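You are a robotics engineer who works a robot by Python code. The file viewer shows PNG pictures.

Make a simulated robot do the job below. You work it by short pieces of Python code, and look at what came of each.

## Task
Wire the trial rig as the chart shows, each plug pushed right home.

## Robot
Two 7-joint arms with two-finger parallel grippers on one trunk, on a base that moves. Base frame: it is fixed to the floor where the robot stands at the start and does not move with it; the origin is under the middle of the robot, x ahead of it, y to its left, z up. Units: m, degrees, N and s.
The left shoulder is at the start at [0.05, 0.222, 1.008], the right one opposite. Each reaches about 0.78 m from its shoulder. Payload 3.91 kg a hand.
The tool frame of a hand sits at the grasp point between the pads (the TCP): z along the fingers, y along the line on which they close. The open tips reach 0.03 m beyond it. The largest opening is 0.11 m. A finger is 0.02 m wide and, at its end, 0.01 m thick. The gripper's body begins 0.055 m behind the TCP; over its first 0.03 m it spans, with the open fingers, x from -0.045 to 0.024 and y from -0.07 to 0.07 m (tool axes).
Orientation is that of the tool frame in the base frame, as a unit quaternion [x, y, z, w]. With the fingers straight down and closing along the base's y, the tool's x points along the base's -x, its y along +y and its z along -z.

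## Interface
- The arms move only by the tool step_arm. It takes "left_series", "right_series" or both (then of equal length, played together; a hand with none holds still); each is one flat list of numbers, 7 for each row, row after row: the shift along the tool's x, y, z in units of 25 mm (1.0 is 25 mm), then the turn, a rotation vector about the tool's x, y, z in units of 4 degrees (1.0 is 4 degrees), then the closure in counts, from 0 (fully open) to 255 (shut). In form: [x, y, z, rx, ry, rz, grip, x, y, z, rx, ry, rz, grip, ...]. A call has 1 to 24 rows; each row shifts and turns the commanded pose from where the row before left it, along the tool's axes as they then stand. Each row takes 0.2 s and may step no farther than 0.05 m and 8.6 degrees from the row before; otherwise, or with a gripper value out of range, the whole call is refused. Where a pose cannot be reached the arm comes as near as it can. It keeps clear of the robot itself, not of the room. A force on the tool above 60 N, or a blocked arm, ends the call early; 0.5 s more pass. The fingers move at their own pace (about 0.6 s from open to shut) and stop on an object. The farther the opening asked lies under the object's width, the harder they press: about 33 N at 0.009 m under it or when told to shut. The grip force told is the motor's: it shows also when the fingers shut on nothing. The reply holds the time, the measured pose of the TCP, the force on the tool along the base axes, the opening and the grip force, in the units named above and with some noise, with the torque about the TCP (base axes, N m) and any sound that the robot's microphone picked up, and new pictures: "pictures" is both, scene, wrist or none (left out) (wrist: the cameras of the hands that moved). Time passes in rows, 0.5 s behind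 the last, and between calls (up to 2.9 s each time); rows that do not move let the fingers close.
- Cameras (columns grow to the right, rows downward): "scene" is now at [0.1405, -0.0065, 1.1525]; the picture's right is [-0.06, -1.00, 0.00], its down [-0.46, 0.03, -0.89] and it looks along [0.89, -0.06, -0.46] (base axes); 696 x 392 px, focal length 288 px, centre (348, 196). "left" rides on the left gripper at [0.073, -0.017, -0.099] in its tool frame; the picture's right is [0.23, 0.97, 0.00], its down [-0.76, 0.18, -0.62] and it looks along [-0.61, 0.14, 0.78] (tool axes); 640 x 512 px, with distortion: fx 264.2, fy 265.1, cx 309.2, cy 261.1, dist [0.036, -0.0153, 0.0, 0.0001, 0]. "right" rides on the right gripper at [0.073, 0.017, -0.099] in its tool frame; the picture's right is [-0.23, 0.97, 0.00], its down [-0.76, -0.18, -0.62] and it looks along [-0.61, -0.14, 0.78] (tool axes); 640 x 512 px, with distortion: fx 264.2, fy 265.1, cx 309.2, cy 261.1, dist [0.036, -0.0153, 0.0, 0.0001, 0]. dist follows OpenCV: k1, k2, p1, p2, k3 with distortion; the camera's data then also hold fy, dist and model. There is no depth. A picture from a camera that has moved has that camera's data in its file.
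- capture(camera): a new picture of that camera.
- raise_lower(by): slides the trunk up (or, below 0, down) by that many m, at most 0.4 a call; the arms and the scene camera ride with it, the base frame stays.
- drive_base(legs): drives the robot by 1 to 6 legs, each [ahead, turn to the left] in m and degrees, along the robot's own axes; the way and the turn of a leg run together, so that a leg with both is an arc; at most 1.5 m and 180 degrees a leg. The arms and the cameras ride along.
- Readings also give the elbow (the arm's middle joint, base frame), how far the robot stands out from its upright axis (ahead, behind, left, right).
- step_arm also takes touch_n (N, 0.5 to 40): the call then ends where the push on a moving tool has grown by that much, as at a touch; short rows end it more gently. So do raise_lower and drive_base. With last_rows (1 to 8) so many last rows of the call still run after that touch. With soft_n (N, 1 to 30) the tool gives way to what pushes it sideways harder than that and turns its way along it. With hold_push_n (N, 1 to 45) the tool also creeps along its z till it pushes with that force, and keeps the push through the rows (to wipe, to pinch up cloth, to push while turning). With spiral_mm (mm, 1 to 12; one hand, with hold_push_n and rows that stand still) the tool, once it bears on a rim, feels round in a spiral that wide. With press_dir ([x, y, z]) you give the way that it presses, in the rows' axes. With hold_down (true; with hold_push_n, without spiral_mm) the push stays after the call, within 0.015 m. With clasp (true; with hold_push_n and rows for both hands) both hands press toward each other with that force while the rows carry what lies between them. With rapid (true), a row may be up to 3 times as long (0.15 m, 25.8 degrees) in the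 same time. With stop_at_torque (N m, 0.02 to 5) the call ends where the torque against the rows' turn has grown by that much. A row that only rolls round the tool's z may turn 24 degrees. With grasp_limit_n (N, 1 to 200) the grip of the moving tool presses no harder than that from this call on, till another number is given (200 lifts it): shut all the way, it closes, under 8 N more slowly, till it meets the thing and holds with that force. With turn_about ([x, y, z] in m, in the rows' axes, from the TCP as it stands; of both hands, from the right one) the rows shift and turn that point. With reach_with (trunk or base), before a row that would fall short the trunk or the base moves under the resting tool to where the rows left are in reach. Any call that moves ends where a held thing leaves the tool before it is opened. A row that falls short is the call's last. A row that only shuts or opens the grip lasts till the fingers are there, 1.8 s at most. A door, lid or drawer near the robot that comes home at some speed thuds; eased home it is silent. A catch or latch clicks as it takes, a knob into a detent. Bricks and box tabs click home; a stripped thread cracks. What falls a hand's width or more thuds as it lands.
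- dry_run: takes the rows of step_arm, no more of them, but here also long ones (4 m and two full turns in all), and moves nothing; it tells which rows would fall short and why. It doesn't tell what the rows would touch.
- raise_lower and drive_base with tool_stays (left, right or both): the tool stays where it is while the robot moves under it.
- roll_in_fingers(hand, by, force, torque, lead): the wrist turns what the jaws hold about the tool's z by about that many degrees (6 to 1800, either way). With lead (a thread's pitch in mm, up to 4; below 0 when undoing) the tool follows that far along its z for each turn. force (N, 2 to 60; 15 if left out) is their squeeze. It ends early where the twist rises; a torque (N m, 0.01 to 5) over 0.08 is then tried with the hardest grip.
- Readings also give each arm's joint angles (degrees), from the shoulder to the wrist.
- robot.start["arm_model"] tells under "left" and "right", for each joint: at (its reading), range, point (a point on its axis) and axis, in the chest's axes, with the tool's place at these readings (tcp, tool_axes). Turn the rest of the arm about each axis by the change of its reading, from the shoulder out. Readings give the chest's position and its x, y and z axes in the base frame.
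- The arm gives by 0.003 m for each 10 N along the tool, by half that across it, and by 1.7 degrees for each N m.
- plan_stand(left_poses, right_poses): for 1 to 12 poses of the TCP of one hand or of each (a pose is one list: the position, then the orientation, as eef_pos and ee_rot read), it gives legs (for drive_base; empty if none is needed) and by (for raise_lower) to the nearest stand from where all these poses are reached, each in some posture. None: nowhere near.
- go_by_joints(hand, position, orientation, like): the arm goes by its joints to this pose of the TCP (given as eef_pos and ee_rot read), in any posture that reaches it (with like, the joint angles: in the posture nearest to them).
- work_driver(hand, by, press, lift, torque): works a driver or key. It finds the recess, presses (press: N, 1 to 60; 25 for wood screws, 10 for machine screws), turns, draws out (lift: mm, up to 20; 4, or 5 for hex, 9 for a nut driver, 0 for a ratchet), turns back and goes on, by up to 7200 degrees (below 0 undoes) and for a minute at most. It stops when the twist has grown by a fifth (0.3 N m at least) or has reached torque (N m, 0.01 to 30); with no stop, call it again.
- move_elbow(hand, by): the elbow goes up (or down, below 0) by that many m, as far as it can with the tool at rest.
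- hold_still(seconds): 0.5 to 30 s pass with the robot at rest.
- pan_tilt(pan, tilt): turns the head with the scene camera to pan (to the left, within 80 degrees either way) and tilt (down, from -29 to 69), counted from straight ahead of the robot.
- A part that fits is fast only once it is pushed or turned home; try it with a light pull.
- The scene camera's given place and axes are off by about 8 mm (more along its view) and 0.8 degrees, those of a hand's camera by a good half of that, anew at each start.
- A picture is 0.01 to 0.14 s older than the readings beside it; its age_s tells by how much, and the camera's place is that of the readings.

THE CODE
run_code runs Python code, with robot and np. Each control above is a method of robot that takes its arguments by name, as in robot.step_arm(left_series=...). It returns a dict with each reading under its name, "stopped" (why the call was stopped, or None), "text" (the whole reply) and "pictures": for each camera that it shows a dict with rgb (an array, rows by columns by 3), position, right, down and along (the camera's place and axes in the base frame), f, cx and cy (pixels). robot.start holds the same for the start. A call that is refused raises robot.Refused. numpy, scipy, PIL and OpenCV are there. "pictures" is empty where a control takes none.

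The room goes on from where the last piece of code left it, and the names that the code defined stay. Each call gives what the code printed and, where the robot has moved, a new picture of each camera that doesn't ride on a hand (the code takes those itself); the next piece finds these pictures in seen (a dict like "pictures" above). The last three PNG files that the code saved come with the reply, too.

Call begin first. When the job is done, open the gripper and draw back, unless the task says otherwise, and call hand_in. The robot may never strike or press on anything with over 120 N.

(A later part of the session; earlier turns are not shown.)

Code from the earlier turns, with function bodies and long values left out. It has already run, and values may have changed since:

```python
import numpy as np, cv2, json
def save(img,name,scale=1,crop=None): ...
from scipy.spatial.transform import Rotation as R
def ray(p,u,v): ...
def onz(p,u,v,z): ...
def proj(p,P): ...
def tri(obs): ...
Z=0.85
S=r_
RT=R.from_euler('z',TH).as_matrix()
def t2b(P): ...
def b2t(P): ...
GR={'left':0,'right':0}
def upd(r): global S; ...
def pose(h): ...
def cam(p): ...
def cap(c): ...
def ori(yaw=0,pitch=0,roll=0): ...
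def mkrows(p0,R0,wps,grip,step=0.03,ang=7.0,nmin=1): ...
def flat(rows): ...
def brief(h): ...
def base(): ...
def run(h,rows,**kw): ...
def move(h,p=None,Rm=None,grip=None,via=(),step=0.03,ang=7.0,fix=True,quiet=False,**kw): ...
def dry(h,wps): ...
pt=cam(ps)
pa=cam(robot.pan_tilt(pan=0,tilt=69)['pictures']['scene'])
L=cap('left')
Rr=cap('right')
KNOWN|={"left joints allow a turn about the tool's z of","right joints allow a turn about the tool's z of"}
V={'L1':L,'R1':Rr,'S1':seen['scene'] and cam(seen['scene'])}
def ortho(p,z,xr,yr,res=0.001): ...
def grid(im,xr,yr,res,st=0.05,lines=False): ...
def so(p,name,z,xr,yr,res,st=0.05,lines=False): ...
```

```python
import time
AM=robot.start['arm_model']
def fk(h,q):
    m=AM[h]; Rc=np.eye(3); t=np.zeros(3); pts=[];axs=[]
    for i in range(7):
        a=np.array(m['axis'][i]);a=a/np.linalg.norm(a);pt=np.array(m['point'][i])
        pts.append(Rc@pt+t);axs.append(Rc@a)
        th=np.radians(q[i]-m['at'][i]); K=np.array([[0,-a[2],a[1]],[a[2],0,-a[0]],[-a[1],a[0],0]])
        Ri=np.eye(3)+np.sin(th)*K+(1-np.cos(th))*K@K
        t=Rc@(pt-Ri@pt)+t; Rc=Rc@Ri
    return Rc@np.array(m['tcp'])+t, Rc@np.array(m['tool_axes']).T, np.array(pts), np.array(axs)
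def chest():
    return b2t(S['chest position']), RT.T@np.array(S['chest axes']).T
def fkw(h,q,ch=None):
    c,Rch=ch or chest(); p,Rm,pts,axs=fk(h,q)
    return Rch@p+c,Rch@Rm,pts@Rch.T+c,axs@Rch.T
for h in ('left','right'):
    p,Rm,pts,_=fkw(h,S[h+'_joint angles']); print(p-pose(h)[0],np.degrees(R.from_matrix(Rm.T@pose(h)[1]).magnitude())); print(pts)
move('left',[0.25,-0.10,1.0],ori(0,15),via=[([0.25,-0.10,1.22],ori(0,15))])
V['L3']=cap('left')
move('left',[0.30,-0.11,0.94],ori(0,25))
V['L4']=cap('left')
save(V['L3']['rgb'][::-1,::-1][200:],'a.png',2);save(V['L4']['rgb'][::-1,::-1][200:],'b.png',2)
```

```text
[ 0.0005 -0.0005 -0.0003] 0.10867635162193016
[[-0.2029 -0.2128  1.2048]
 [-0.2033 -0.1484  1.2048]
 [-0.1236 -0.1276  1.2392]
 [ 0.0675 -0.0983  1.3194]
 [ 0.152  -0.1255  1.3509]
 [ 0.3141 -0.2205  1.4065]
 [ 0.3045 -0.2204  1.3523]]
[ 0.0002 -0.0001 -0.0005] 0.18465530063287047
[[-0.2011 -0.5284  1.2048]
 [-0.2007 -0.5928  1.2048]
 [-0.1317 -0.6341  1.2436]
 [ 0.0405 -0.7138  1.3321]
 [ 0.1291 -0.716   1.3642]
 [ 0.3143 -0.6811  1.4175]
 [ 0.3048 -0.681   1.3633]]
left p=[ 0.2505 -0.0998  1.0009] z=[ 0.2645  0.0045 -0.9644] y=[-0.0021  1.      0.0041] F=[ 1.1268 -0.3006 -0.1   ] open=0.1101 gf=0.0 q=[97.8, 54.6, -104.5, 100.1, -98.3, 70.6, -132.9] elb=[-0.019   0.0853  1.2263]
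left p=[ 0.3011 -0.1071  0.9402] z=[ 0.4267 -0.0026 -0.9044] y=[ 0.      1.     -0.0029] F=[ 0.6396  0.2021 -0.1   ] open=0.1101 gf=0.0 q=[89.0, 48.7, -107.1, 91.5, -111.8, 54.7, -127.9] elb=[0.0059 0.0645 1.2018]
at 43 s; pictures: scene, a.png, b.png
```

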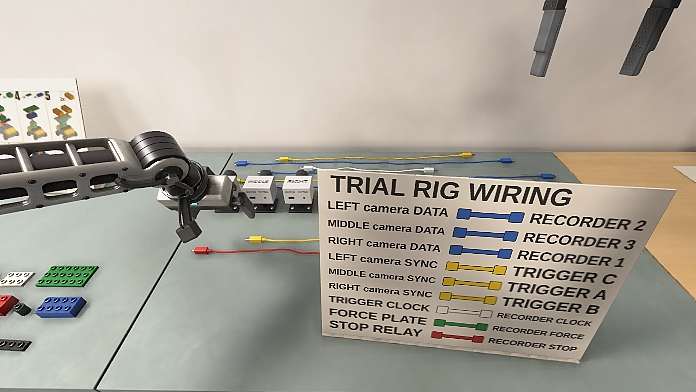

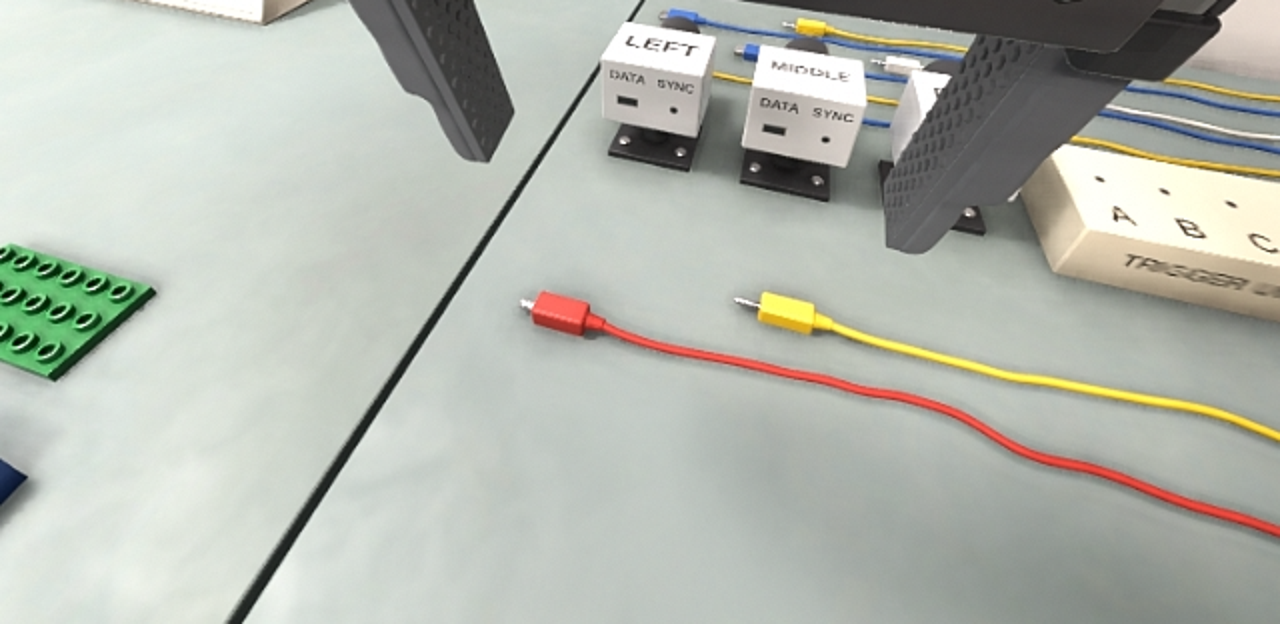

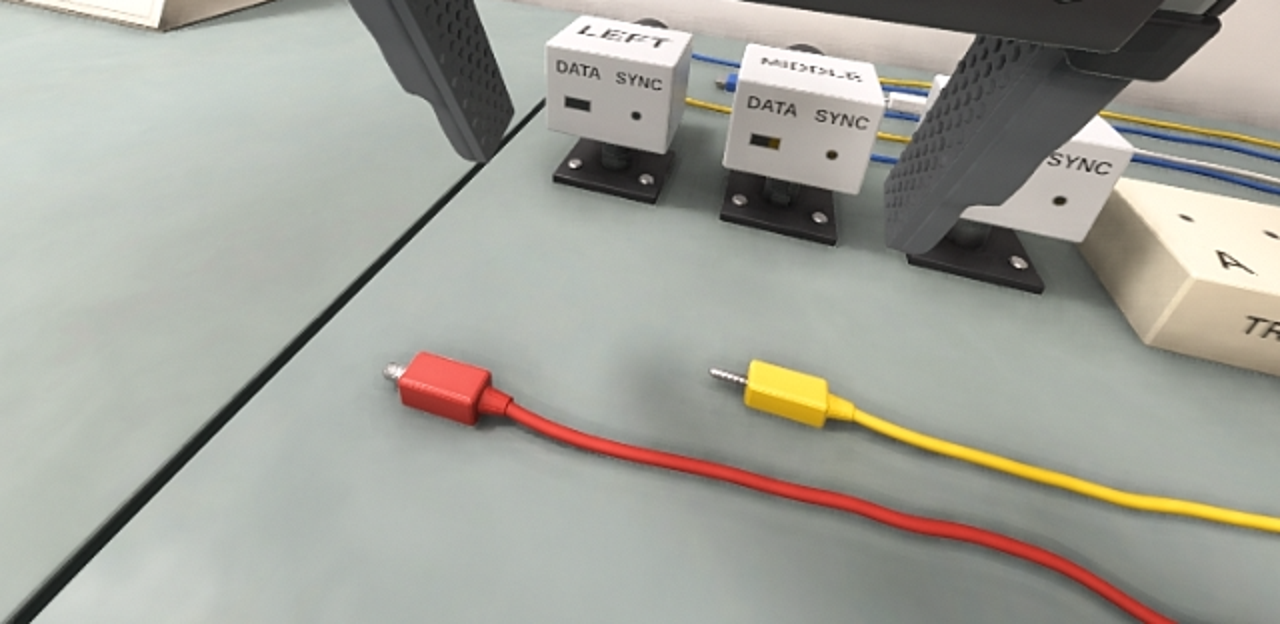

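```python
P=[];C=[]
for i in range(5):
    upd(robot.hold_still(seconds=0.5)); P.append(np.r_[S['left_eef_pos'],S['left_ee_rot']]); c_=robot.capture(camera='left')['pictures']['left']; C.append(np.r_[c_['position'],c_['along']])
print(np.array(P)); print(np.array(C))
CAL={'left':[V['L1'],V['L2'],V['L3'],V['L4']],'right':[V['R1'],V['R2']]}
move('left',[0.27,-0.06,1.03],ori(0,15),quiet=True)
poses=[([0.27,-0.02,1.03],ori(-30,5)),([0.30,0.02,1.05],ori(-60,0)),([0.30,0.0,1.05],ori(-85,-10)),([0.25,0.10,1.05],ori(-40,10)),([0.2,0.12,1.05],ori(0,-10,10)),([0.2,0.05,1.03],ori(25,-15)),([0.25,-0.05,1.08],ori(15,0,-15))]
for p_,R_ in poses: print(dry('left',[(p_,R_)]))
```

```text
[[ 1.0105  0.1052  0.9402 -0.381   0.899   0.084   0.202 ]
 [ 1.0105  0.1052  0.9402 -0.381   0.899   0.084   0.202 ]
 [ 1.0106  0.1052  0.9403 -0.381   0.899   0.084   0.202 ]
 [ 1.0106  0.1052  0.9403 -0.381   0.899   0.084   0.202 ]
 [ 1.0106  0.1052  0.9403 -0.381   0.899   0.084   0.202 ]]
[[ 0.9473  0.0158  0.9983  0.5139  0.7311 -0.4487]
 [ 0.9473  0.0158  0.9984  0.5139  0.7312 -0.4487]
 [ 0.9473  0.0158  0.9984  0.514   0.7311 -0.4487]
 [ 0.9473  0.0158  0.9984  0.514   0.7311 -0.4487]
 [ 0.9473  0.0158  0.9984  0.514   0.7311 -0.4487]]
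left hand would fall short: row 1 (row 1: joint 7 at its end (1 is at the shoulder); short by 0.015 m and 11.0 degrees; another posture of the arm reaches the last pose; with reach_with the robot looks for a place from which the rows are in reach)
left hand would fall short: row 1 (row 1: joint 7 at its end (1 is at the shoulder); short by 0.059 m and 41.0 degrees; another posture of the arm reaches the last pose; with reach_with the robot looks for a place from which the rows are in reach)
left hand would fall short: row 1 (row 1: joint 7 at its end (1 is at the shoulder); short by 0.051 m and 65.0 degrees; another posture of the arm reaches the last pose; with reach_with the robot looks for a place from which the rows are in reach)
left hand would fall short: row 1 (row 1: joint 7 at its end (1 is at the shoulder); short by 0.099 m and 24.0 degrees; another posture of the arm reaches the last pose; with reach_with the robot looks for a place from which the rows are in reach)
left hand would fall short: row 1 (row 1: joint 7 at its end (1 is at the shoulder); short by 0.046 m and 6.0 degrees; another posture of the arm reaches the last pose; with reach_with the robot looks for a place from which the rows are in reach)
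every row is in reach
every row is in reach
at 48 s; pictures: scene
```

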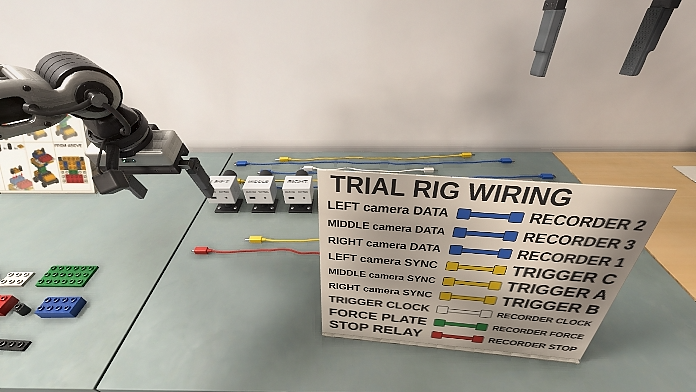

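```python
poses=[([0.25,-0.05,1.08],ori(15,0,-12)),([0.22,0.0,1.05],ori(40,-10)),([0.20,0.02,1.05],ori(70,0)),([0.25,0.03,1.05],ori(100,5)),([0.25,0.10,1.05],ori(140,5)),([0.22,0.12,1.05],ori(180,-10)),([0.2,0.15,1.05],ori(220,0)),([0.25,0.10,1.06],ori(260,0)),([0.32,0.02,1.08],ori(280,-5)),([0.36,-0.04,1.08],ori(230,-25)),([0.38,-0.10,1.06],ori(180,-45)),([0.36,-0.10,1.02],ori(160,-50)),([0.38,-0.08,1.03],ori(200,-50))]
for p_,R_ in poses:
    t_=dry('left',[(p_,R_)])
    if not t_.startswith('every'): print('skip',p_,t_); continue
    move('left',p_,R_,fix=False); CAL['left'].append(cap('left'))
def sheet(ims,name,n=3,s=0.6):
    ims=[cv2.resize(i['rgb'] if isinstance(i,dict) else i,None,fx=s,fy=s,interpolation=cv2.INTER_AREA) for i in ims]
    while len(ims)%n: ims.append(np.zeros_like(ims[0]))
    save(np.vstack([np.hstack(ims[i:i+n]) for i in range(0,len(ims),n)]),name)
sheet([c['rgb'][:330] for c in CAL['left'][4:]],'a.png',3,0.7)
```

```text
left p=[ 0.2509 -0.0503  1.0796] z=[-0.0605  0.1985 -0.9782] y=[-0.2501  0.9457  0.2073] F=[ 0.2043 -0.4982  0.    ] open=0.1101 gf=0.1 q=[105.6, 45.9, -103.9, 80.9, -86.7, 98.4, -132.3] elb=[0.0086 0.0509 1.2655]
left p=[0.2166 0.001  1.0498] z=[-0.1309 -0.1074 -0.9856] y=[-0.6474  0.7622  0.0029] F=[-0.0629  0.496  -0.1   ] open=0.1101 gf=0.2 q=[103.8, 58.5, -104.8, 78.9, -74.0, 93.5, -120.5] elb=[-0.038   0.0962  1.2399]
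left p=[0.2026 0.0199 1.0495] z=[ 0.0012 -0.0059 -1.    ] y=[-0.9372  0.3489 -0.0032] F=[-0.4175  0.4309  0.6   ] open=0.1101 gf=0.1 q=[106.4, 66.0, -105.5, 90.5, -83.1, 89.3, -87.0] elb=[-0.0718  0.1148  1.2407]
left p=[0.2481 0.0293 1.0487] z=[-0.0161  0.0883 -0.996 ] y=[-0.9841 -0.1778  0.0002] F=[ 0.9743 -1.0054  0.1   ] open=0.1101 gf=0.0 q=[104.7, 56.0, -107.1, 77.0, -85.4, 89.7, -60.3] elb=[-0.0259  0.0902  1.2484]
left p=[0.2503 0.1027 1.0501] z=[-0.0701  0.0596 -0.9958] y=[-0.6404 -0.768  -0.0009] F=[-0.5005 -0.3457 -0.5   ] open=0.1101 gf=0.1 q=[103.0, 55.8, -106.6, 60.8, -83.9, 92.7, -36.3] elb=[-0.0225  0.0907  1.2448]
left p=[0.2202 0.1178 1.0516] z=[ 0.1806 -0.0031 -0.9836] y=[-0.0026 -1.      0.0027] F=[-0.5701 -0.2739  0.7   ] open=0.1101 gf=0.1 q=[109.5, 72.5, -108.9, 80.1, -85.3, 80.4, 6.3] elb=[-0.1006  0.1289  1.2323]
left p=[0.2024 0.1523 1.049 ] z=[-0.002   0.0001 -1.    ] y=[ 0.6445 -0.7646 -0.0014] F=[-0.2088  0.2154  0.1   ] open=0.1101 gf=0.1 q=[107.6, 69.0, -109.5, 68.9, -83.2, 89.7, 38.6] elb=[-0.0821  0.1231  1.2421]
left p=[0.2503 0.0958 1.0613] z=[-0.0006  0.0019 -1.    ] y=[ 0.9846 -0.1746 -0.0009] F=[-0.348   0.3591  0.4   ] open=0.1101 gf=0.0 q=[105.8, 58.5, -107.7, 64.1, -81.0, 89.9, 84.0] elb=[-0.0391  0.0972  1.2484]
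left p=[0.3182 0.022  1.0814] z=[-0.0107  0.0865 -0.9962] y=[0.9841 0.1776 0.0048] F=[0.6552 1.1919 0.3   ] open=0.1101 gf=0.1 q=[104.4, 39.2, -108.7, 49.5, -80.3, 91.5, 108.3] elb=[0.0332 0.0295 1.2637]
left p=[ 0.3592 -0.0418  1.0792] z=[ 0.2675  0.3191 -0.9092] y=[ 0.7608 -0.6489 -0.0039] F=[-0.7092 -0.1303  0.5   ] open=0.1101 gf=0.1 q=[106.1, 34.8, -112.1, 64.5, -96.8, 79.2, 79.0] elb=[0.0436 0.0082 1.2739]
left p=[ 0.3801 -0.0987  1.059 ] z=[ 0.7112  0.0046 -0.703 ] y=[ 0.004  -1.     -0.0025] F=[-0.3524  0.0763  0.    ] open=0.1101 gf=0.0 q=[106.2, 45.8, -116.8, 87.6, -116.4, 44.1, 58.1] elb=[0.0105 0.0529 1.2594]
left p=[ 0.3603 -0.1014  1.0195] z=[ 0.7195 -0.2633 -0.6427] y=[-0.3427 -0.9395  0.0013] F=[ 0.2088 -0.2154  0.2   ] open=0.1101 gf=0.0 q=[101.4, 53.4, -118.6, 89.7, -107.8, 23.4, 31.6] elb=[-0.0137  0.0815  1.2352]
left p=[ 0.3806 -0.0786  1.0291] z=[ 0.72    0.2646 -0.6416] y=[ 0.3446 -0.9387 -0.0004] F=[ 0.2673 -0.9943 -0.5   ] open=0.1101 gf=0.1 q=[96.6, 43.0, -110.4, 87.2, -136.6, 59.0, 84.6] elb=[0.0241 0.0421 1.2261]
at 68 s; pictures: scene, a.png
```

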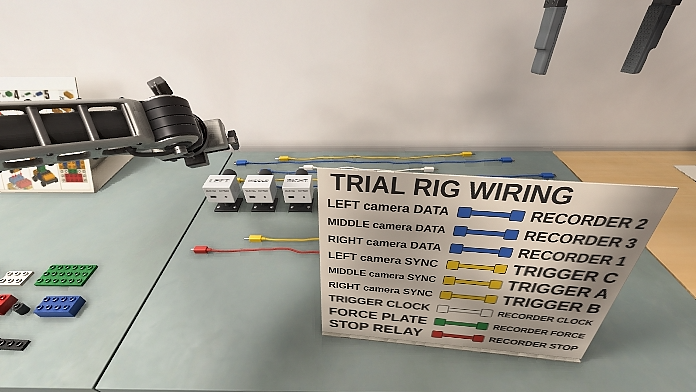

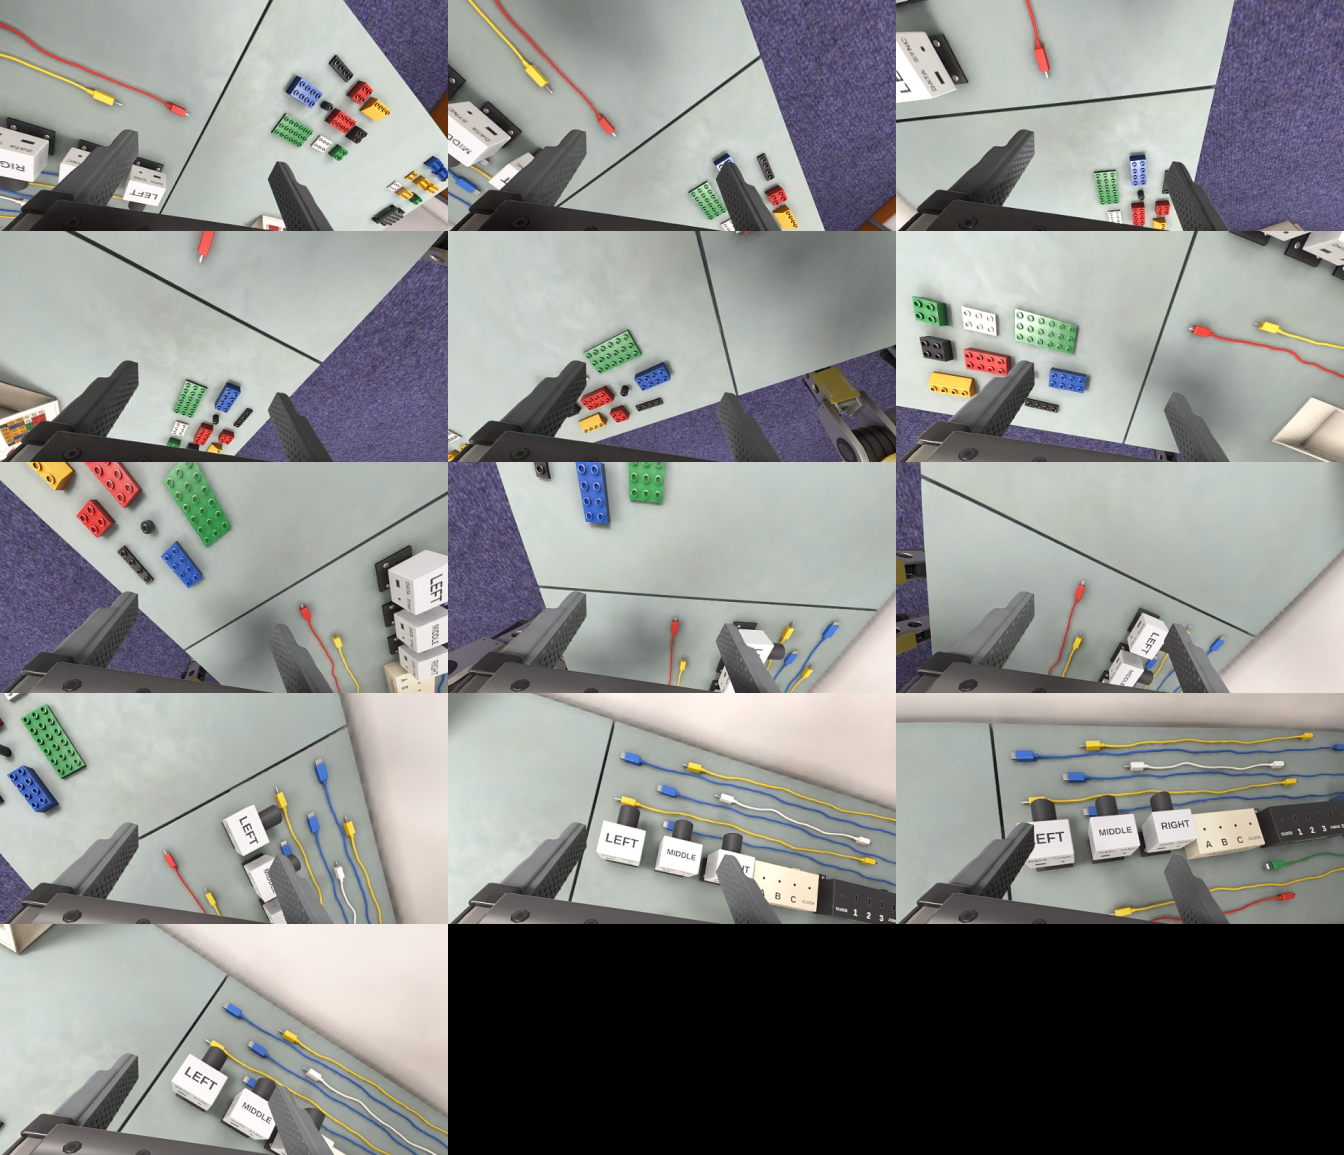

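```python
from scipy.optimize import least_squares
from scipy.sparse import lil_matrix
def gmask(h):
    m=np.zeros((512,640),np.uint8)
    if h=='left': poly=[(0,0),(640,0),(640,330),(500,330),(440,255),(405,222),(378,228),(378,280),(400,318),(200,290),(207,180),(170,175),(120,210),(60,262),(0,285)]
    else: poly=[(0,0),(640,0),(640,270),(570,255),(490,190),(435,162),(405,168),(405,215),(440,275),(195,312),(222,255),(205,215),(175,220),(130,265),(85,325),(0,330)]
    cv2.fillPoly(m,[np.array(poly,np.int32)],255); return m
def camR(p): 
    M=np.stack([p['right'],p['down'],p['along']],1); U,_,Vt=np.linalg.svd(M); return U@Vt
def corr(p,x):
    M=camR(p); q=dict(p); q['position']=p['position']+M@x[:3]; M2=M@R.from_rotvec(x[3:6]).as_matrix()
    q['right'],q['down'],q['along']=M2.T; return q
def tracks(views,h,xr,yr,z=0.86,res=0.0007,maxp=500,win=9,srch=22,thr=0.8):
    O=[];Mk=[]
    for p in views:
        g=cv2.cvtColor(ortho(p,z,xr,yr,res),cv2.COLOR_RGB2GRAY).astype(np.float32); O.append(cv2.GaussianBlur(g,(0,0),1.0))
        xs=np.arange(xr[1],xr[0],-res); ys=np.arange(yr[1],yr[0],-res); X,Y=np.meshgrid(xs,ys,indexing='ij')
        D=np.stack([X,Y,np.full(X.shape,z)],-1)-p['position']; dist=np.linalg.norm(D,axis=-1)
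        m=ortho(dict(p,rgb=gmask(p.get('hand',h))),z,xr,yr,res)>250
        m&=(D@p['along']/dist>0.5)&(dist<0.48)&(-D[...,2]/dist>0.5)
        Mk.append(cv2.erode(m.astype(np.uint8),np.ones((2*win+3,2*win+3),np.uint8)))
    T=[]
    for i in range(len(views)):
        pts=cv2.goodFeaturesToTrack(O[i],maxp//4,0.03,10,mask=Mk[i],blockSize=7)
        if pts is None: continue
        for c,r in pts[:,0].astype(int):
            if min(c,r)<win+srch+1 or r>=O[i].shape[0]-win-srch-1 or c>=O[i].shape[1]-win-srch-1: continue
            t=O[i][r-win:r+win+1,c-win:c+win+1]
            if t.std()<10: continue
            ob=[(i,)+tuple(proj(views[i],[xr[1]-r*res,yr[1]-c*res,z]))]
            for j in range(len(views)):
                if j==i or not Mk[j][r,c]: continue
                sc=cv2.matchTemplate(O[j][r-win-srch:r+win+srch+1,c-win-srch:c+win+srch+1],t,cv2.TM_CCOEFF_NORMED)
                a,b=np.unravel_index(sc.argmax(),sc.shape)
                if sc[a,b]<thr or not(0<a<2*srch and 0<b<2*srch): continue
                s2=sc.copy(); s2[max(0,a-5):a+6,max(0,b-5):b+6]=-1
                if s2.max()>sc[a,b]-0.08: continue
                da=0.5*(sc[a-1,b]-sc[a+1,b])/(sc[a-1,b]-2*sc[a,b]+sc[a+1,b]); db=0.5*(sc[a,b-1]-sc[a,b+1])/(sc[a,b-1]-2*sc[a,b]+sc[a,b+1])
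                ob.append((j,)+tuple(proj(views[j],[xr[1]-(r+a+da-srch)*res,yr[1]-(c+b+db-srch)*res,z])))
            if len(ob)>=3: T.append(ob)
    return T
def ba(views,T,x0=np.zeros(6),iters=4):
    vi=np.array([o[0] for t in T for o in t]); ti=np.array([k for k,t in enumerate(T) for o in t]); uv=np.array([o[1:] for t in T for o in t])
    Ms=np.array([camR(p) for p in views]); Os=np.array([p['position'] for p in views])
    loc=np.array([Ms[v].T@ray(views[v],*u)[1] for v,u in zip(vi,uv)])
    w=np.ones(len(vi))
    def res(x,full=False):
        o=Os[vi]+Ms[vi]@x[:3]; d=np.einsum('nij,nj->ni',Ms[vi],loc@R.from_rotvec(x[3:6]).as_matrix().T)
        M=(np.eye(3)-d[:,:,None]*d[:,None,:]); A=np.zeros((len(T),3,3))+1e-9*np.eye(3); b=np.zeros((len(T),3))
        np.add.at(A,ti,M*w[:,None,None]); np.add.at(b,ti,np.einsum('nij,nj->ni',M,o)*w[:,None])
        P=np.linalg.solve(A,b[...,None])[...,0]; D=P[ti]-o; e=np.einsum('nij,nj->ni',M,D)/np.linalg.norm(D,axis=1)[:,None]*264
        return (e,P) if full else np.r_[(e*np.sqrt(w)[:,None]).ravel(),x[:3]/0.005*0.5,x[3:]/0.008*0.5]
    x=x0.copy()
    for s in (4,2,1,0.7,0.5,0.5):
        x=least_squares(res,x,x_scale=[.001]*6).x
        e,P=res(x,True); en=np.linalg.norm(e,axis=1); w=1/(1+(en/s)**2)**2+1e-6
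    print('x',x[:3]*1000,np.degrees(x[3:]),'n',len(en),'median px',np.median(en),'before',np.median(np.linalg.norm(res(np.zeros(6),True)[0],axis=1)))
    print([(v,int((vi==v).sum()),round(float(np.median(en[vi==v])),2)) for v in range(len(views)) if (vi==v).any()])
    return x,P
t0=time.time()
TL=tracks(CAL['left'],'left',(0.0,0.7),(-0.65,0.35)); print(len(TL),time.time()-t0)
XL,PL=ba(CAL['left'],TL); print(np.percentile(PL[:,2],[5,25,50,75,95]))
```

```text
365 12.632116317749023
x [ 3.4327  1.3729 -5.1233] [0.1576 0.9309 0.108 ] n 1369 median px 0.30524044530949296 before 2.588475235980575
[(2, 78, 0.36), (3, 54, 1.28), (4, 89, 0.22), (5, 99, 0.23), (6, 84, 0.33), (7, 62, 0.23), (8, 41, 0.35), (9, 58, 0.17), (10, 46, 1.38), (11, 42, 0.16), (12, 53, 0.29), (13, 190, 0.1), (14, 169, 0.16), (15, 140, 0.9), (16, 164, 1.24)]
[0.8162 0.8247 0.8315 0.8562 0.9056]
at 68 s; pictures: none, as the robot has not moved
```

```python
CAMLOC={}
def rawcam(h): return cam(robot.capture(camera=h)['pictures'][h])
print(brief('left'))
upd(robot.hold_still(seconds=1.0)); print(brief('left'))
p0,R0=pose('left')
tgt=np.array([0.36,-0.10,1.02]); Rt=ori(170,-45)
r=run('left',mkrows(p0,R0,[(tgt,Rt)],0)); print(S['t'],pose('left')[0])
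for i in range(4):
    print(rawcam('left')['position'])
for i in range(4):
    upd(robot.hold_still(seconds=0.5)); print(S['t'],pose('left')[0],S['chest position'],S['robot x, y, heading'],rawcam('left')['position'])
```

```text
left p=[ 0.3806 -0.0786  1.0291] z=[ 0.72    0.2646 -0.6416] y=[ 0.3446 -0.9387 -0.0004] F=[ 0.2673 -0.9943 -0.5   ] open=0.1101 gf=0.1 q=[96.6, 43.0, -110.4, 87.2, -136.6, 59.0, 84.6] elb=[0.0241 0.0421 1.2261]
left p=[ 0.3804 -0.0786  1.0291] z=[ 0.7206  0.2656 -0.6405] y=[ 0.3438 -0.939  -0.0026] F=[ 0.559  -0.4331 -0.6   ] open=0.1101 gf=0.1 q=[96.6, 43.1, -110.5, 87.3, -136.6, 59.0, 84.4] elb=[0.0241 0.0421 1.2261]
70.3 [ 0.3598 -0.0989  1.0218]
[ 0.3452 -0.0784  1.1449]
[ 0.3452 -0.0784  1.1449]
[ 0.3452 -0.0784  1.1449]
[ 0.3452 -0.0784  1.1449]
70.8 [ 0.3596 -0.0989  1.0217] [0.8152, -0.4761, 1.2087] [0.814, -0.4767, 46.0] [ 0.3451 -0.0783  1.1448]
71.3 [ 0.3596 -0.0989  1.0216] [0.8152, -0.4761, 1.2087] [0.814, -0.4767, 46.0] [ 0.3451 -0.0783  1.1447]
71.8 [ 0.3597 -0.099   1.0216] [0.8152, -0.4761, 1.2087] [0.814, -0.4767, 46.0] [ 0.3452 -0.0784  1.1447]
72.3 [ 0.3597 -0.099   1.0216] [0.8152, -0.4761, 1.2087] [0.814, -0.4767, 46.0] [ 0.3452 -0.0784  1.1447]
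at 72 s; pictures: scene
```

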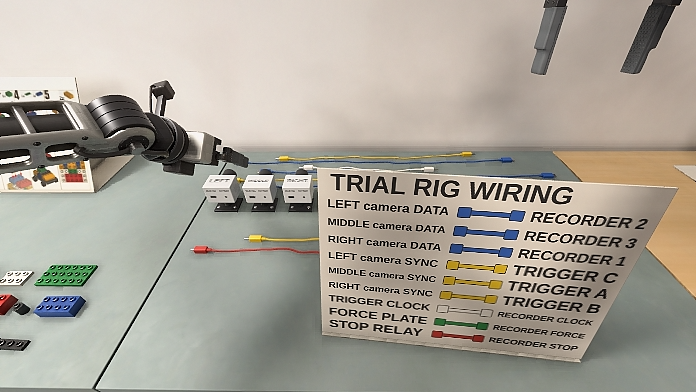

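```python
XC={'left':XL,'right':np.zeros(6)}
def cap(c):
    q=rawcam(c)
    if c in XC:
        raw=dict(q); q=corr(q,XC[c]); q['raw']=raw; q['hand']=c; q['tcp']=pose(c)
    return q
move('left',[0.25,-0.05,1.12],ori(230,-10),fix=False)
move('left',[0.15,-0.12,1.15],ori(270,15),fix=False); V['C1']=cap('left')
move('left',[0.15,-0.20,1.27],ori(270,10),fix=False); V['C2']=cap('left')
move('left',[0.22,-0.28,1.27],ori(250,10),fix=False); V['C3']=cap('left')
save(V['C1'],'a.png',2,(0,0,640,330));save(V['C2'],'b.png',2,(0,0,640,330));save(V['C3'],'c.png',2,(0,0,640,330))
```

```text
left p=[ 0.2506 -0.0511  1.1227] z=[ 0.1068  0.1335 -0.9853] y=[ 0.7667 -0.642  -0.0038] F=[0.9313 0.7633 0.4   ] open=0.1101 gf=0.0 q=[118.2, 49.7, -111.6, 87.3, -82.1, 90.6, 83.8] elb=[-0.0189  0.0673  1.2967]
left p=[ 0.149  -0.1185  1.1489] z=[-0.0058 -0.2611 -0.9653] y=[ 1.     -0.0029 -0.0052] F=[ 0.2784 -0.2873 -0.1   ] open=0.1101 gf=0.0 q=[122.1, 62.6, -105.4, 106.1, -61.3, 88.6, 133.3] elb=[-0.0718  0.109   1.2835]
left p=[ 0.1476 -0.2037  1.2714] z=[ 0.0015 -0.1736 -0.9848] y=[ 1.     -0.0001  0.0015] F=[-0.633   0.2221  0.5   ] open=0.1101 gf=0.0 q=[132.1, 42.1, -99.1, 93.0, -51.4, 99.2, 144.6] elb=[-0.029   0.037   1.3619]
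left p=[ 0.2221 -0.2783  1.2665] z=[-0.0582 -0.1589 -0.9856] y=[ 0.9378 -0.3471  0.0006] F=[-0.4131  0.7137 -0.4   ] open=0.1101 gf=0.1 q=[124.0, 20.8, -98.3, 66.6, -53.3, 101.6, 119.0] elb=[ 0.0322 -0.0576  1.3682]
at 79 s; pictures: scene, a.png, b.png, c.png
```

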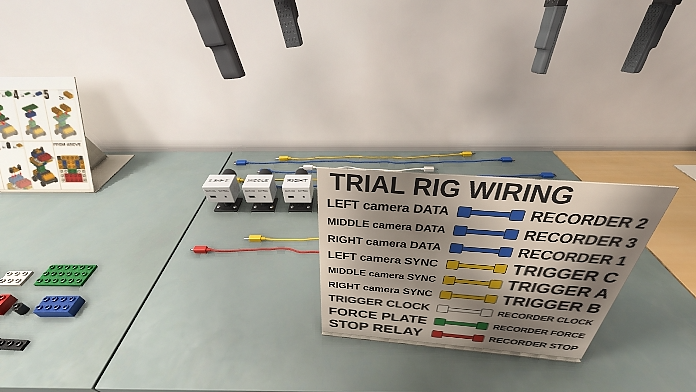

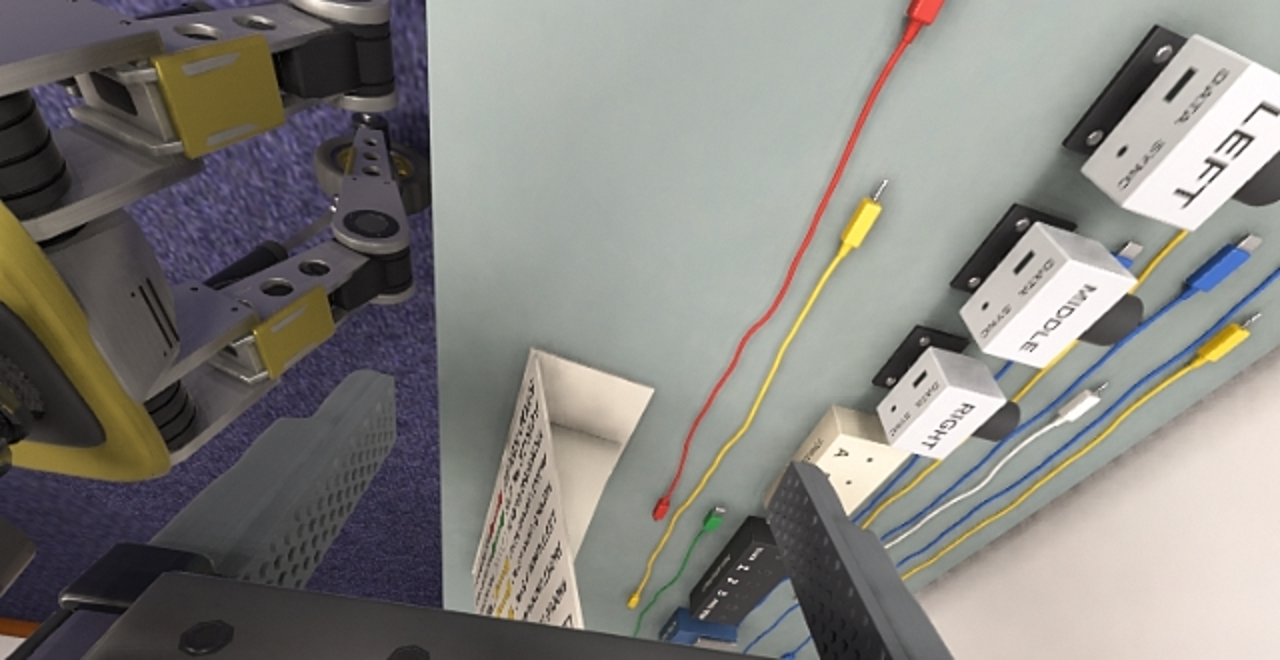

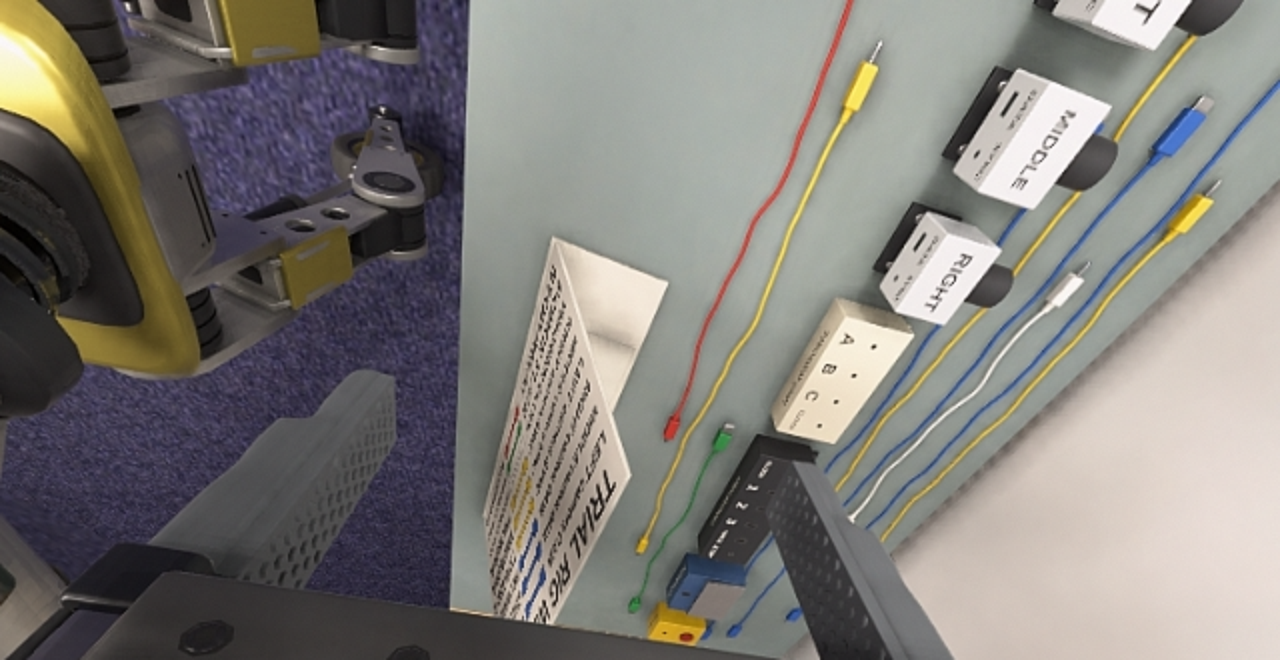

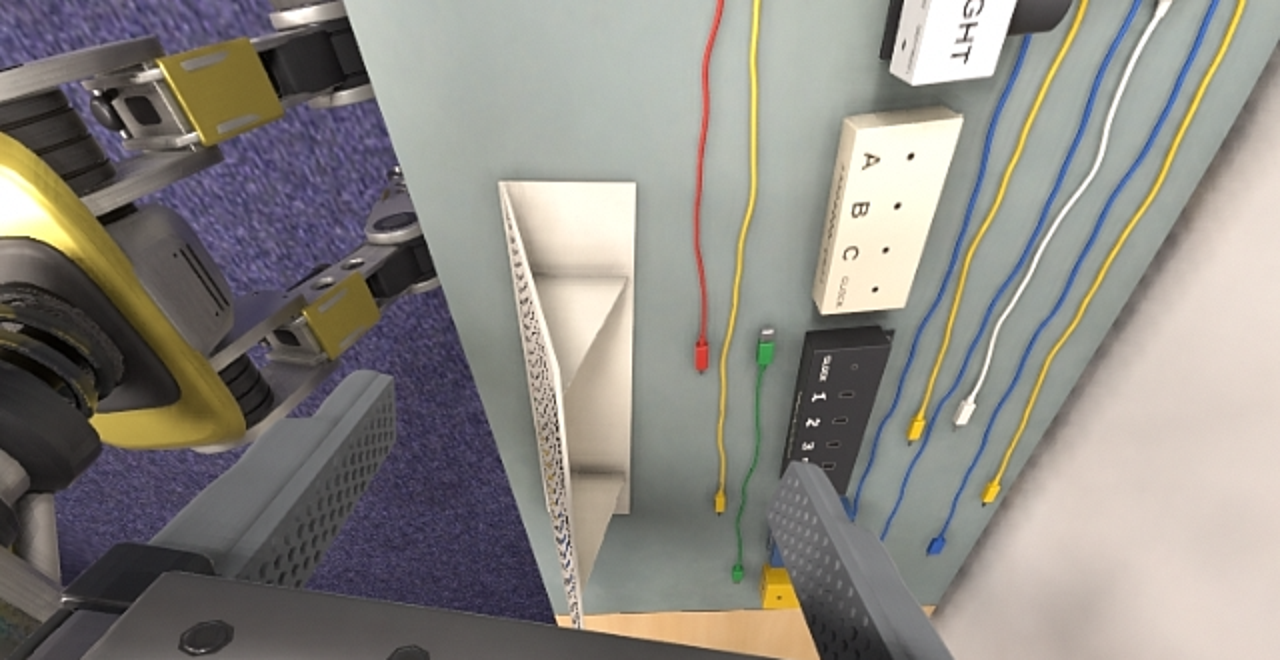

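```python
def T2(*obs,s=2):
    P,e=tri([(V[k],u/s-0.25*(s==2),v/s-0.25*(s==2)) for k,u,v in obs]); return np.r_[P,e.max()]
print('foot FL',T2(('C1',531,349),('C2',554,237),('C3',499,182)))
print('foot BL',T2(('C1',654,389),('C2',668,282),('C3',636,183)))
print('A',T2(('C1',870,460),('C2',873,347),('C3',910,157)))
print('green R',T2(('C2',634,605),('C3',738,574)))
print('knee R',T2(('C1',370,224),('C2',388,183),('C3',392,222)))
print('yellow plate R',T2(('C1',254,331),('C2',281,257),('C3',303,308)))
print('yellow plate L top',T2(('C1',184,156),('C2',241,65),('C3',205,143)))
print('belly',T2(('C1',176,358),('C2',211,247),('C3',231,321)))
ps=cam(seen['scene'])
P,e=tri([(V['C2'],315,237),(ps,317,168),(pt,301.5,111)]);print('TL',P,e)
P,e=tri([(cam(robot.start['pictures']['scene']),442,50.5),(ps,679,185),(pt,493,111)]);print('TR',P,e)
for k,uv in [('C1',(213,0)),('C1',(221,300)),('C2',(235,0)),('C2',(225,300)),('C3',(172,0)),('C3',(277,307))]: print(onz(V[k],*uv,0.828))
print('wall',[onz(V['C3'],u/2,v/2,0.828) for u,v in [(1280,28),(935,607)]])
```

```text
foot FL [ 0.1051 -0.3188  0.8254  0.0016]
foot BL [ 0.2234 -0.3334  0.8225  0.002 ]
A [ 0.437  -0.3292  0.8623  0.002 ]
green R [ 0.3414 -0.9192  0.8173  0.0008]
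knee R [-0.1574 -0.4392  0.481   0.0027]
yellow plate R [-0.1999 -0.4518  0.7298  0.0037]
yellow plate L top [-0.1985 -0.2796  0.7344  0.0027]
belly [-0.2084 -0.4088  0.835   0.0044]
TL [ 0.1853 -0.3265  1.123 ] [0.0025 0.0025 0.0034]
TR [ 0.1401 -0.7413  1.1346] [0.0073 0.0034 0.0044]
[ 0.0276 -0.1112  0.828 ]
[ 0.0133 -0.8309  0.828 ]
[ 0.0241 -0.1752  0.828 ]
[ 0.0107 -0.979   0.828 ]
[ 0.0283 -0.1984  0.828 ]
[ 0.0107 -1.003   0.828 ]
wall [array([ 0.6939, -0.2839,  0.828 ]), array([ 0.6799, -1.0294,  0.828 ])]
at 79 s; pictures: none, as the robot has not moved
```

```python
Z=0.825
move('left',[0.15,-0.08,1.22],ori(230,0),fix=False)
Rch=ori(-96.2,0,0)
Rch=R.from_rotvec(np.radians(15)*np.array([np.sin(np.radians(6.2)),np.cos(np.radians(6.2)),0])).as_matrix()@Rch
print(Rch[:,2],Rch[:,1])
top=np.array([0.1625,-0.534,1.124])
print(dry('right',[([0.22,-0.6,1.25],ori(-50,0)),(top-0.06*Rch[:,2],Rch),(top+0.01*Rch[:,2],Rch)]))
```

```text
left p=[ 0.15   -0.0792  1.2217] z=[ 0.0062 -0.0038 -1.    ] y=[ 0.7708 -0.6371  0.0071] F=[-0.5027 -0.4871  0.5   ] open=0.1101 gf=0.0 q=[127.8, 57.2, -100.4, 98.4, -66.3, 107.7, 93.3] elb=[-0.0633  0.0918  1.3167]
[-0.2573  0.028  -0.9659] [ 0.9603 -0.1043 -0.2588]
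every row is in reach
at 81 s; pictures: scene
```

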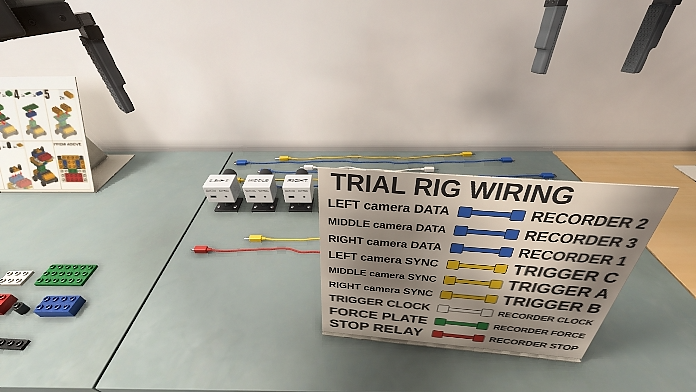

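```python
move('right',[0.22,-0.6,1.25],ori(-50,0),fix=False); CAL['right'].append(rawcam('right'))
move('right',top-0.06*Rch[:,2],Rch); V['C4']=cap('right'); CAL['right'].append(V['C4']['raw'])
def mark(p,pts,col=(255,0,255),r=2):
    im=p['rgb'].copy()
    for u,v in np.atleast_2d(proj(p,pts)): cv2.circle(im,(int(round(u)),int(round(v))),r,col,-1)
    return im
TLc=np.array([0.185,-0.3265,1.123]);TRc=np.array([0.14,-0.741,1.125])
save(mark(V['C4'],[TLc+(TRc-TLc)*s for s in np.linspace(0,1,21)],r=1),'a.png',2,(0,0,640,340))
```

```text
right p=[ 0.2181 -0.6005  1.2471] z=[ 0.0057 -0.0003 -1.    ] y=[0.7689 0.6393 0.0042] F=[-0.0651  0.3546 -0.2   ] open=0.1099 gf=0.0 q=[133.1, 37.7, -113.0, 78.9, -58.8, 101.5, -91.9] elb=[-0.0129 -0.7613  1.3698]
right p=[ 0.1767 -0.5356  1.1816] z=[-0.258   0.0237 -0.9658] y=[ 0.9609 -0.0975 -0.2591] F=[-0.1592 -1.129   0.6   ] open=0.1099 gf=0.1 q=[129.9, 31.0, -119.9, 85.0, -44.7, 97.0, -39.3] elb=[ 0.0093 -0.7282  1.3698]
at 85 s; pictures: scene, a.png
```

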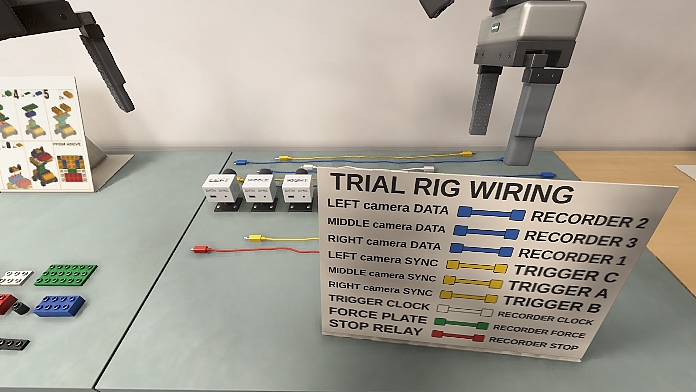

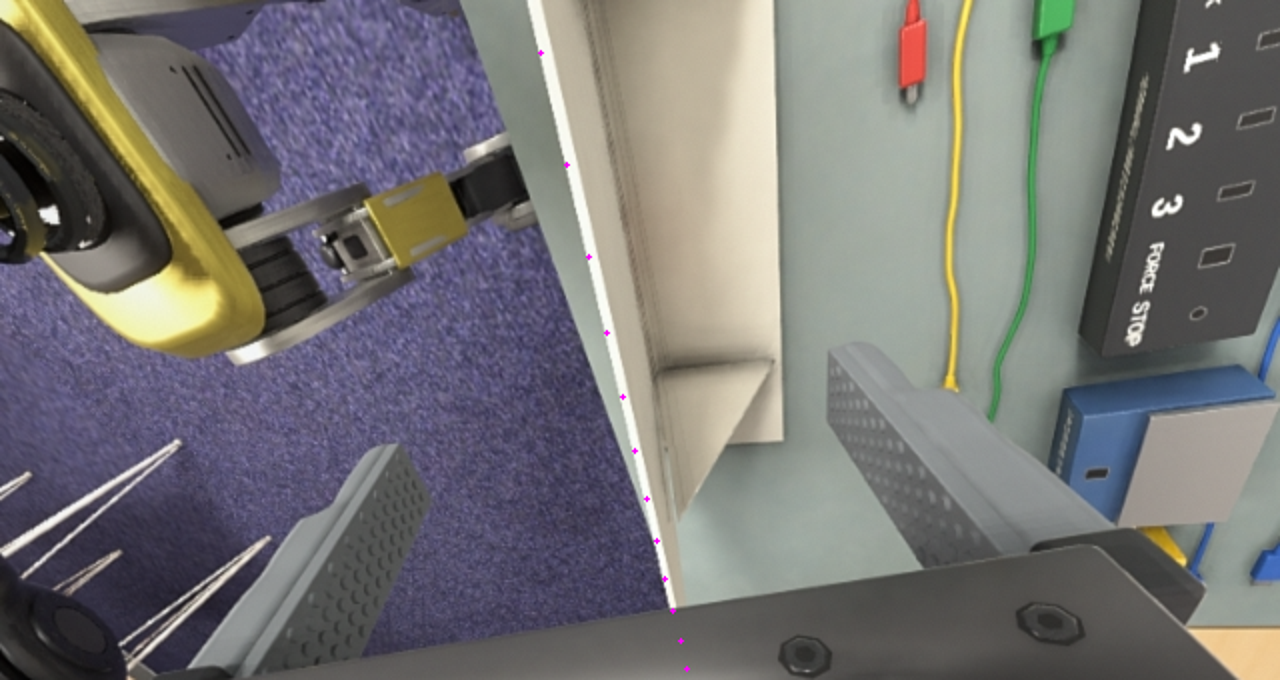

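```python
def gcount(w): return float(np.clip(255*(1-w/0.11),0,255))
def grip(h,w=None,g=None,n=2,**kw):
    GR[h]=gcount(w) if g is None else g
    return run(h,[[0,0,0,0,0,0,GR[h]]]*n,**kw)
grip('right',0.03)
move('right',top+0.012*Rch[:,2],Rch,step=0.012,touch_n=4)
V['C5']=cap('right'); save(V['C5'],'a.png',2,(0,0,640,340))
```

```text
!! None ['left_mean force: [0.2, 0.03, 0.39]', 'right_mean force: [-0.12, 0.16, -0.16]']
right p=[ 0.1605 -0.5332  1.1112] z=[-0.2579  0.0254 -0.9658] y=[ 0.9595 -0.1107 -0.2591] F=[-0.0067 -0.4242  0.5   ] open=0.0305 gf=0.1 q=[125.6, 34.0, -122.9, 95.3, -49.2, 86.5, -35.2] elb=[ 0.0134 -0.7421  1.3455]
at 90 s; pictures: scene, a.png
```

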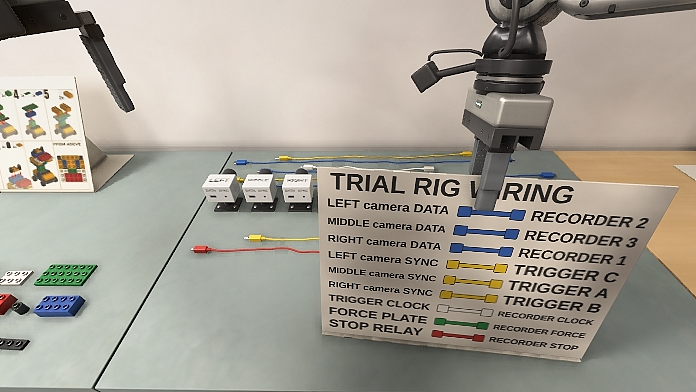

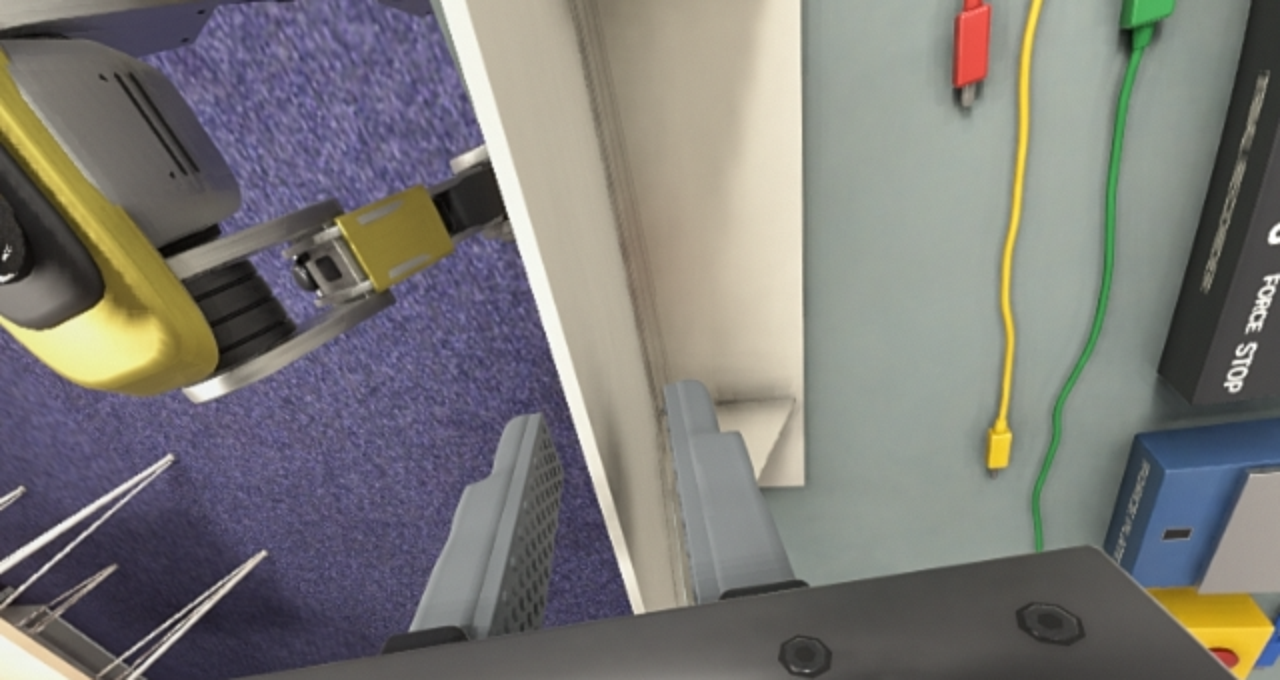

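```python
KNOWN|={'left_mean force','right_mean force'}
grip('right',0.010); print(brief('right'))
r=grip('right',0.0,n=4,grasp_limit_n=20,soft_n=3); print(brief('right'), S['right_moment'])
CHART_GRASP=pose('right')
p0,R0=pose('right')
r=move('right',p0+[0,0,0.012],R0,step=0.003,touch_n=7,fix=False); print(r['text'])
V['C6']=cap('right'); save(V['C6'],'a.png',2,(0,0,640,340))
```

```text
right p=[ 0.1605 -0.5332  1.1112] z=[-0.2579  0.0254 -0.9658] y=[ 0.9595 -0.1107 -0.2591] F=[-0.8418  0.4375 -0.8   ] open=0.0104 gf=0.0 q=[125.6, 34.0, -122.9, 95.2, -49.2, 86.5, -35.2] elb=[ 0.0134 -0.7421  1.3455]
right p=[ 0.1606 -0.5332  1.1112] z=[-0.2579  0.0254 -0.9658] y=[ 0.9595 -0.1107 -0.2591] F=[0.074 0.211 0.1  ] open=0.003 gf=20.1 q=[125.6, 34.0, -122.9, 95.2, -49.2, 86.5, -35.2] elb=[ 0.0134 -0.7421  1.3455] [0.0, 0.02, 0.01]
right p=[ 0.1622 -0.5332  1.1244] z=[-0.256   0.0263 -0.9663] y=[ 0.9598 -0.1124 -0.2573] F=[-0.7722  0.3657 -2.6   ] open=0.0028 gf=20.5 q=[126.6, 34.1, -122.2, 94.5, -48.5, 88.1, -35.3] elb=[ 0.0129 -0.7453  1.3511]
t: 93.1
left_eef_pos: [0.8876, 0.0153, 1.221]
left_ee_rot: [0.666, 0.746, 0.002, 0.002]
left_wrist_force: [0.4, -0.1, -0.3]
left_moment: [0.03, 0.01, 0.02]
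left_opening: 0.1101
left_grasp_force: 0.1
left_joint angles: [127.8, 56.9, -100.4, 98.1, -66.2, 107.9, 93.4]
left_elbow: [0.6173, -0.018, 1.3129]
right_eef_pos: [1.22, -0.2911, 1.1244]
right_ee_rot: [0.425, 0.896, -0.118, -0.054]
right_wrist_force: [-0.8, -0.3, -2.6]
right_moment: [0.07, -0.1, -0.03]
right_opening: 0.0028
right_grasp_force: 20.5
right_joint angles: [126.6, 34.1, -122.2, 94.5, -48.5, 88.1, -35.3]
right_elbow: [1.2684, -0.5459, 1.3511]
right joints allow a turn about the tool's z of: [220.0, -150.0]
trunk travel left (down, up): [-0.449, 0.033]
robot x, y, heading: [0.814, -0.4767, 46.0]
stands out: [0.517, 0.293, 0.527, 0.448]
chest position: [0.8151, -0.4759, 1.2071]
chest axes: [[0.6916, 0.7222, -0.0001], [-0.7222, 0.6916, 0.0], [0.0001, 0.0001, 1.0]]
head pan, tilt: [0.0, 40.1]
at 93 s; pictures: scene, a.png
```

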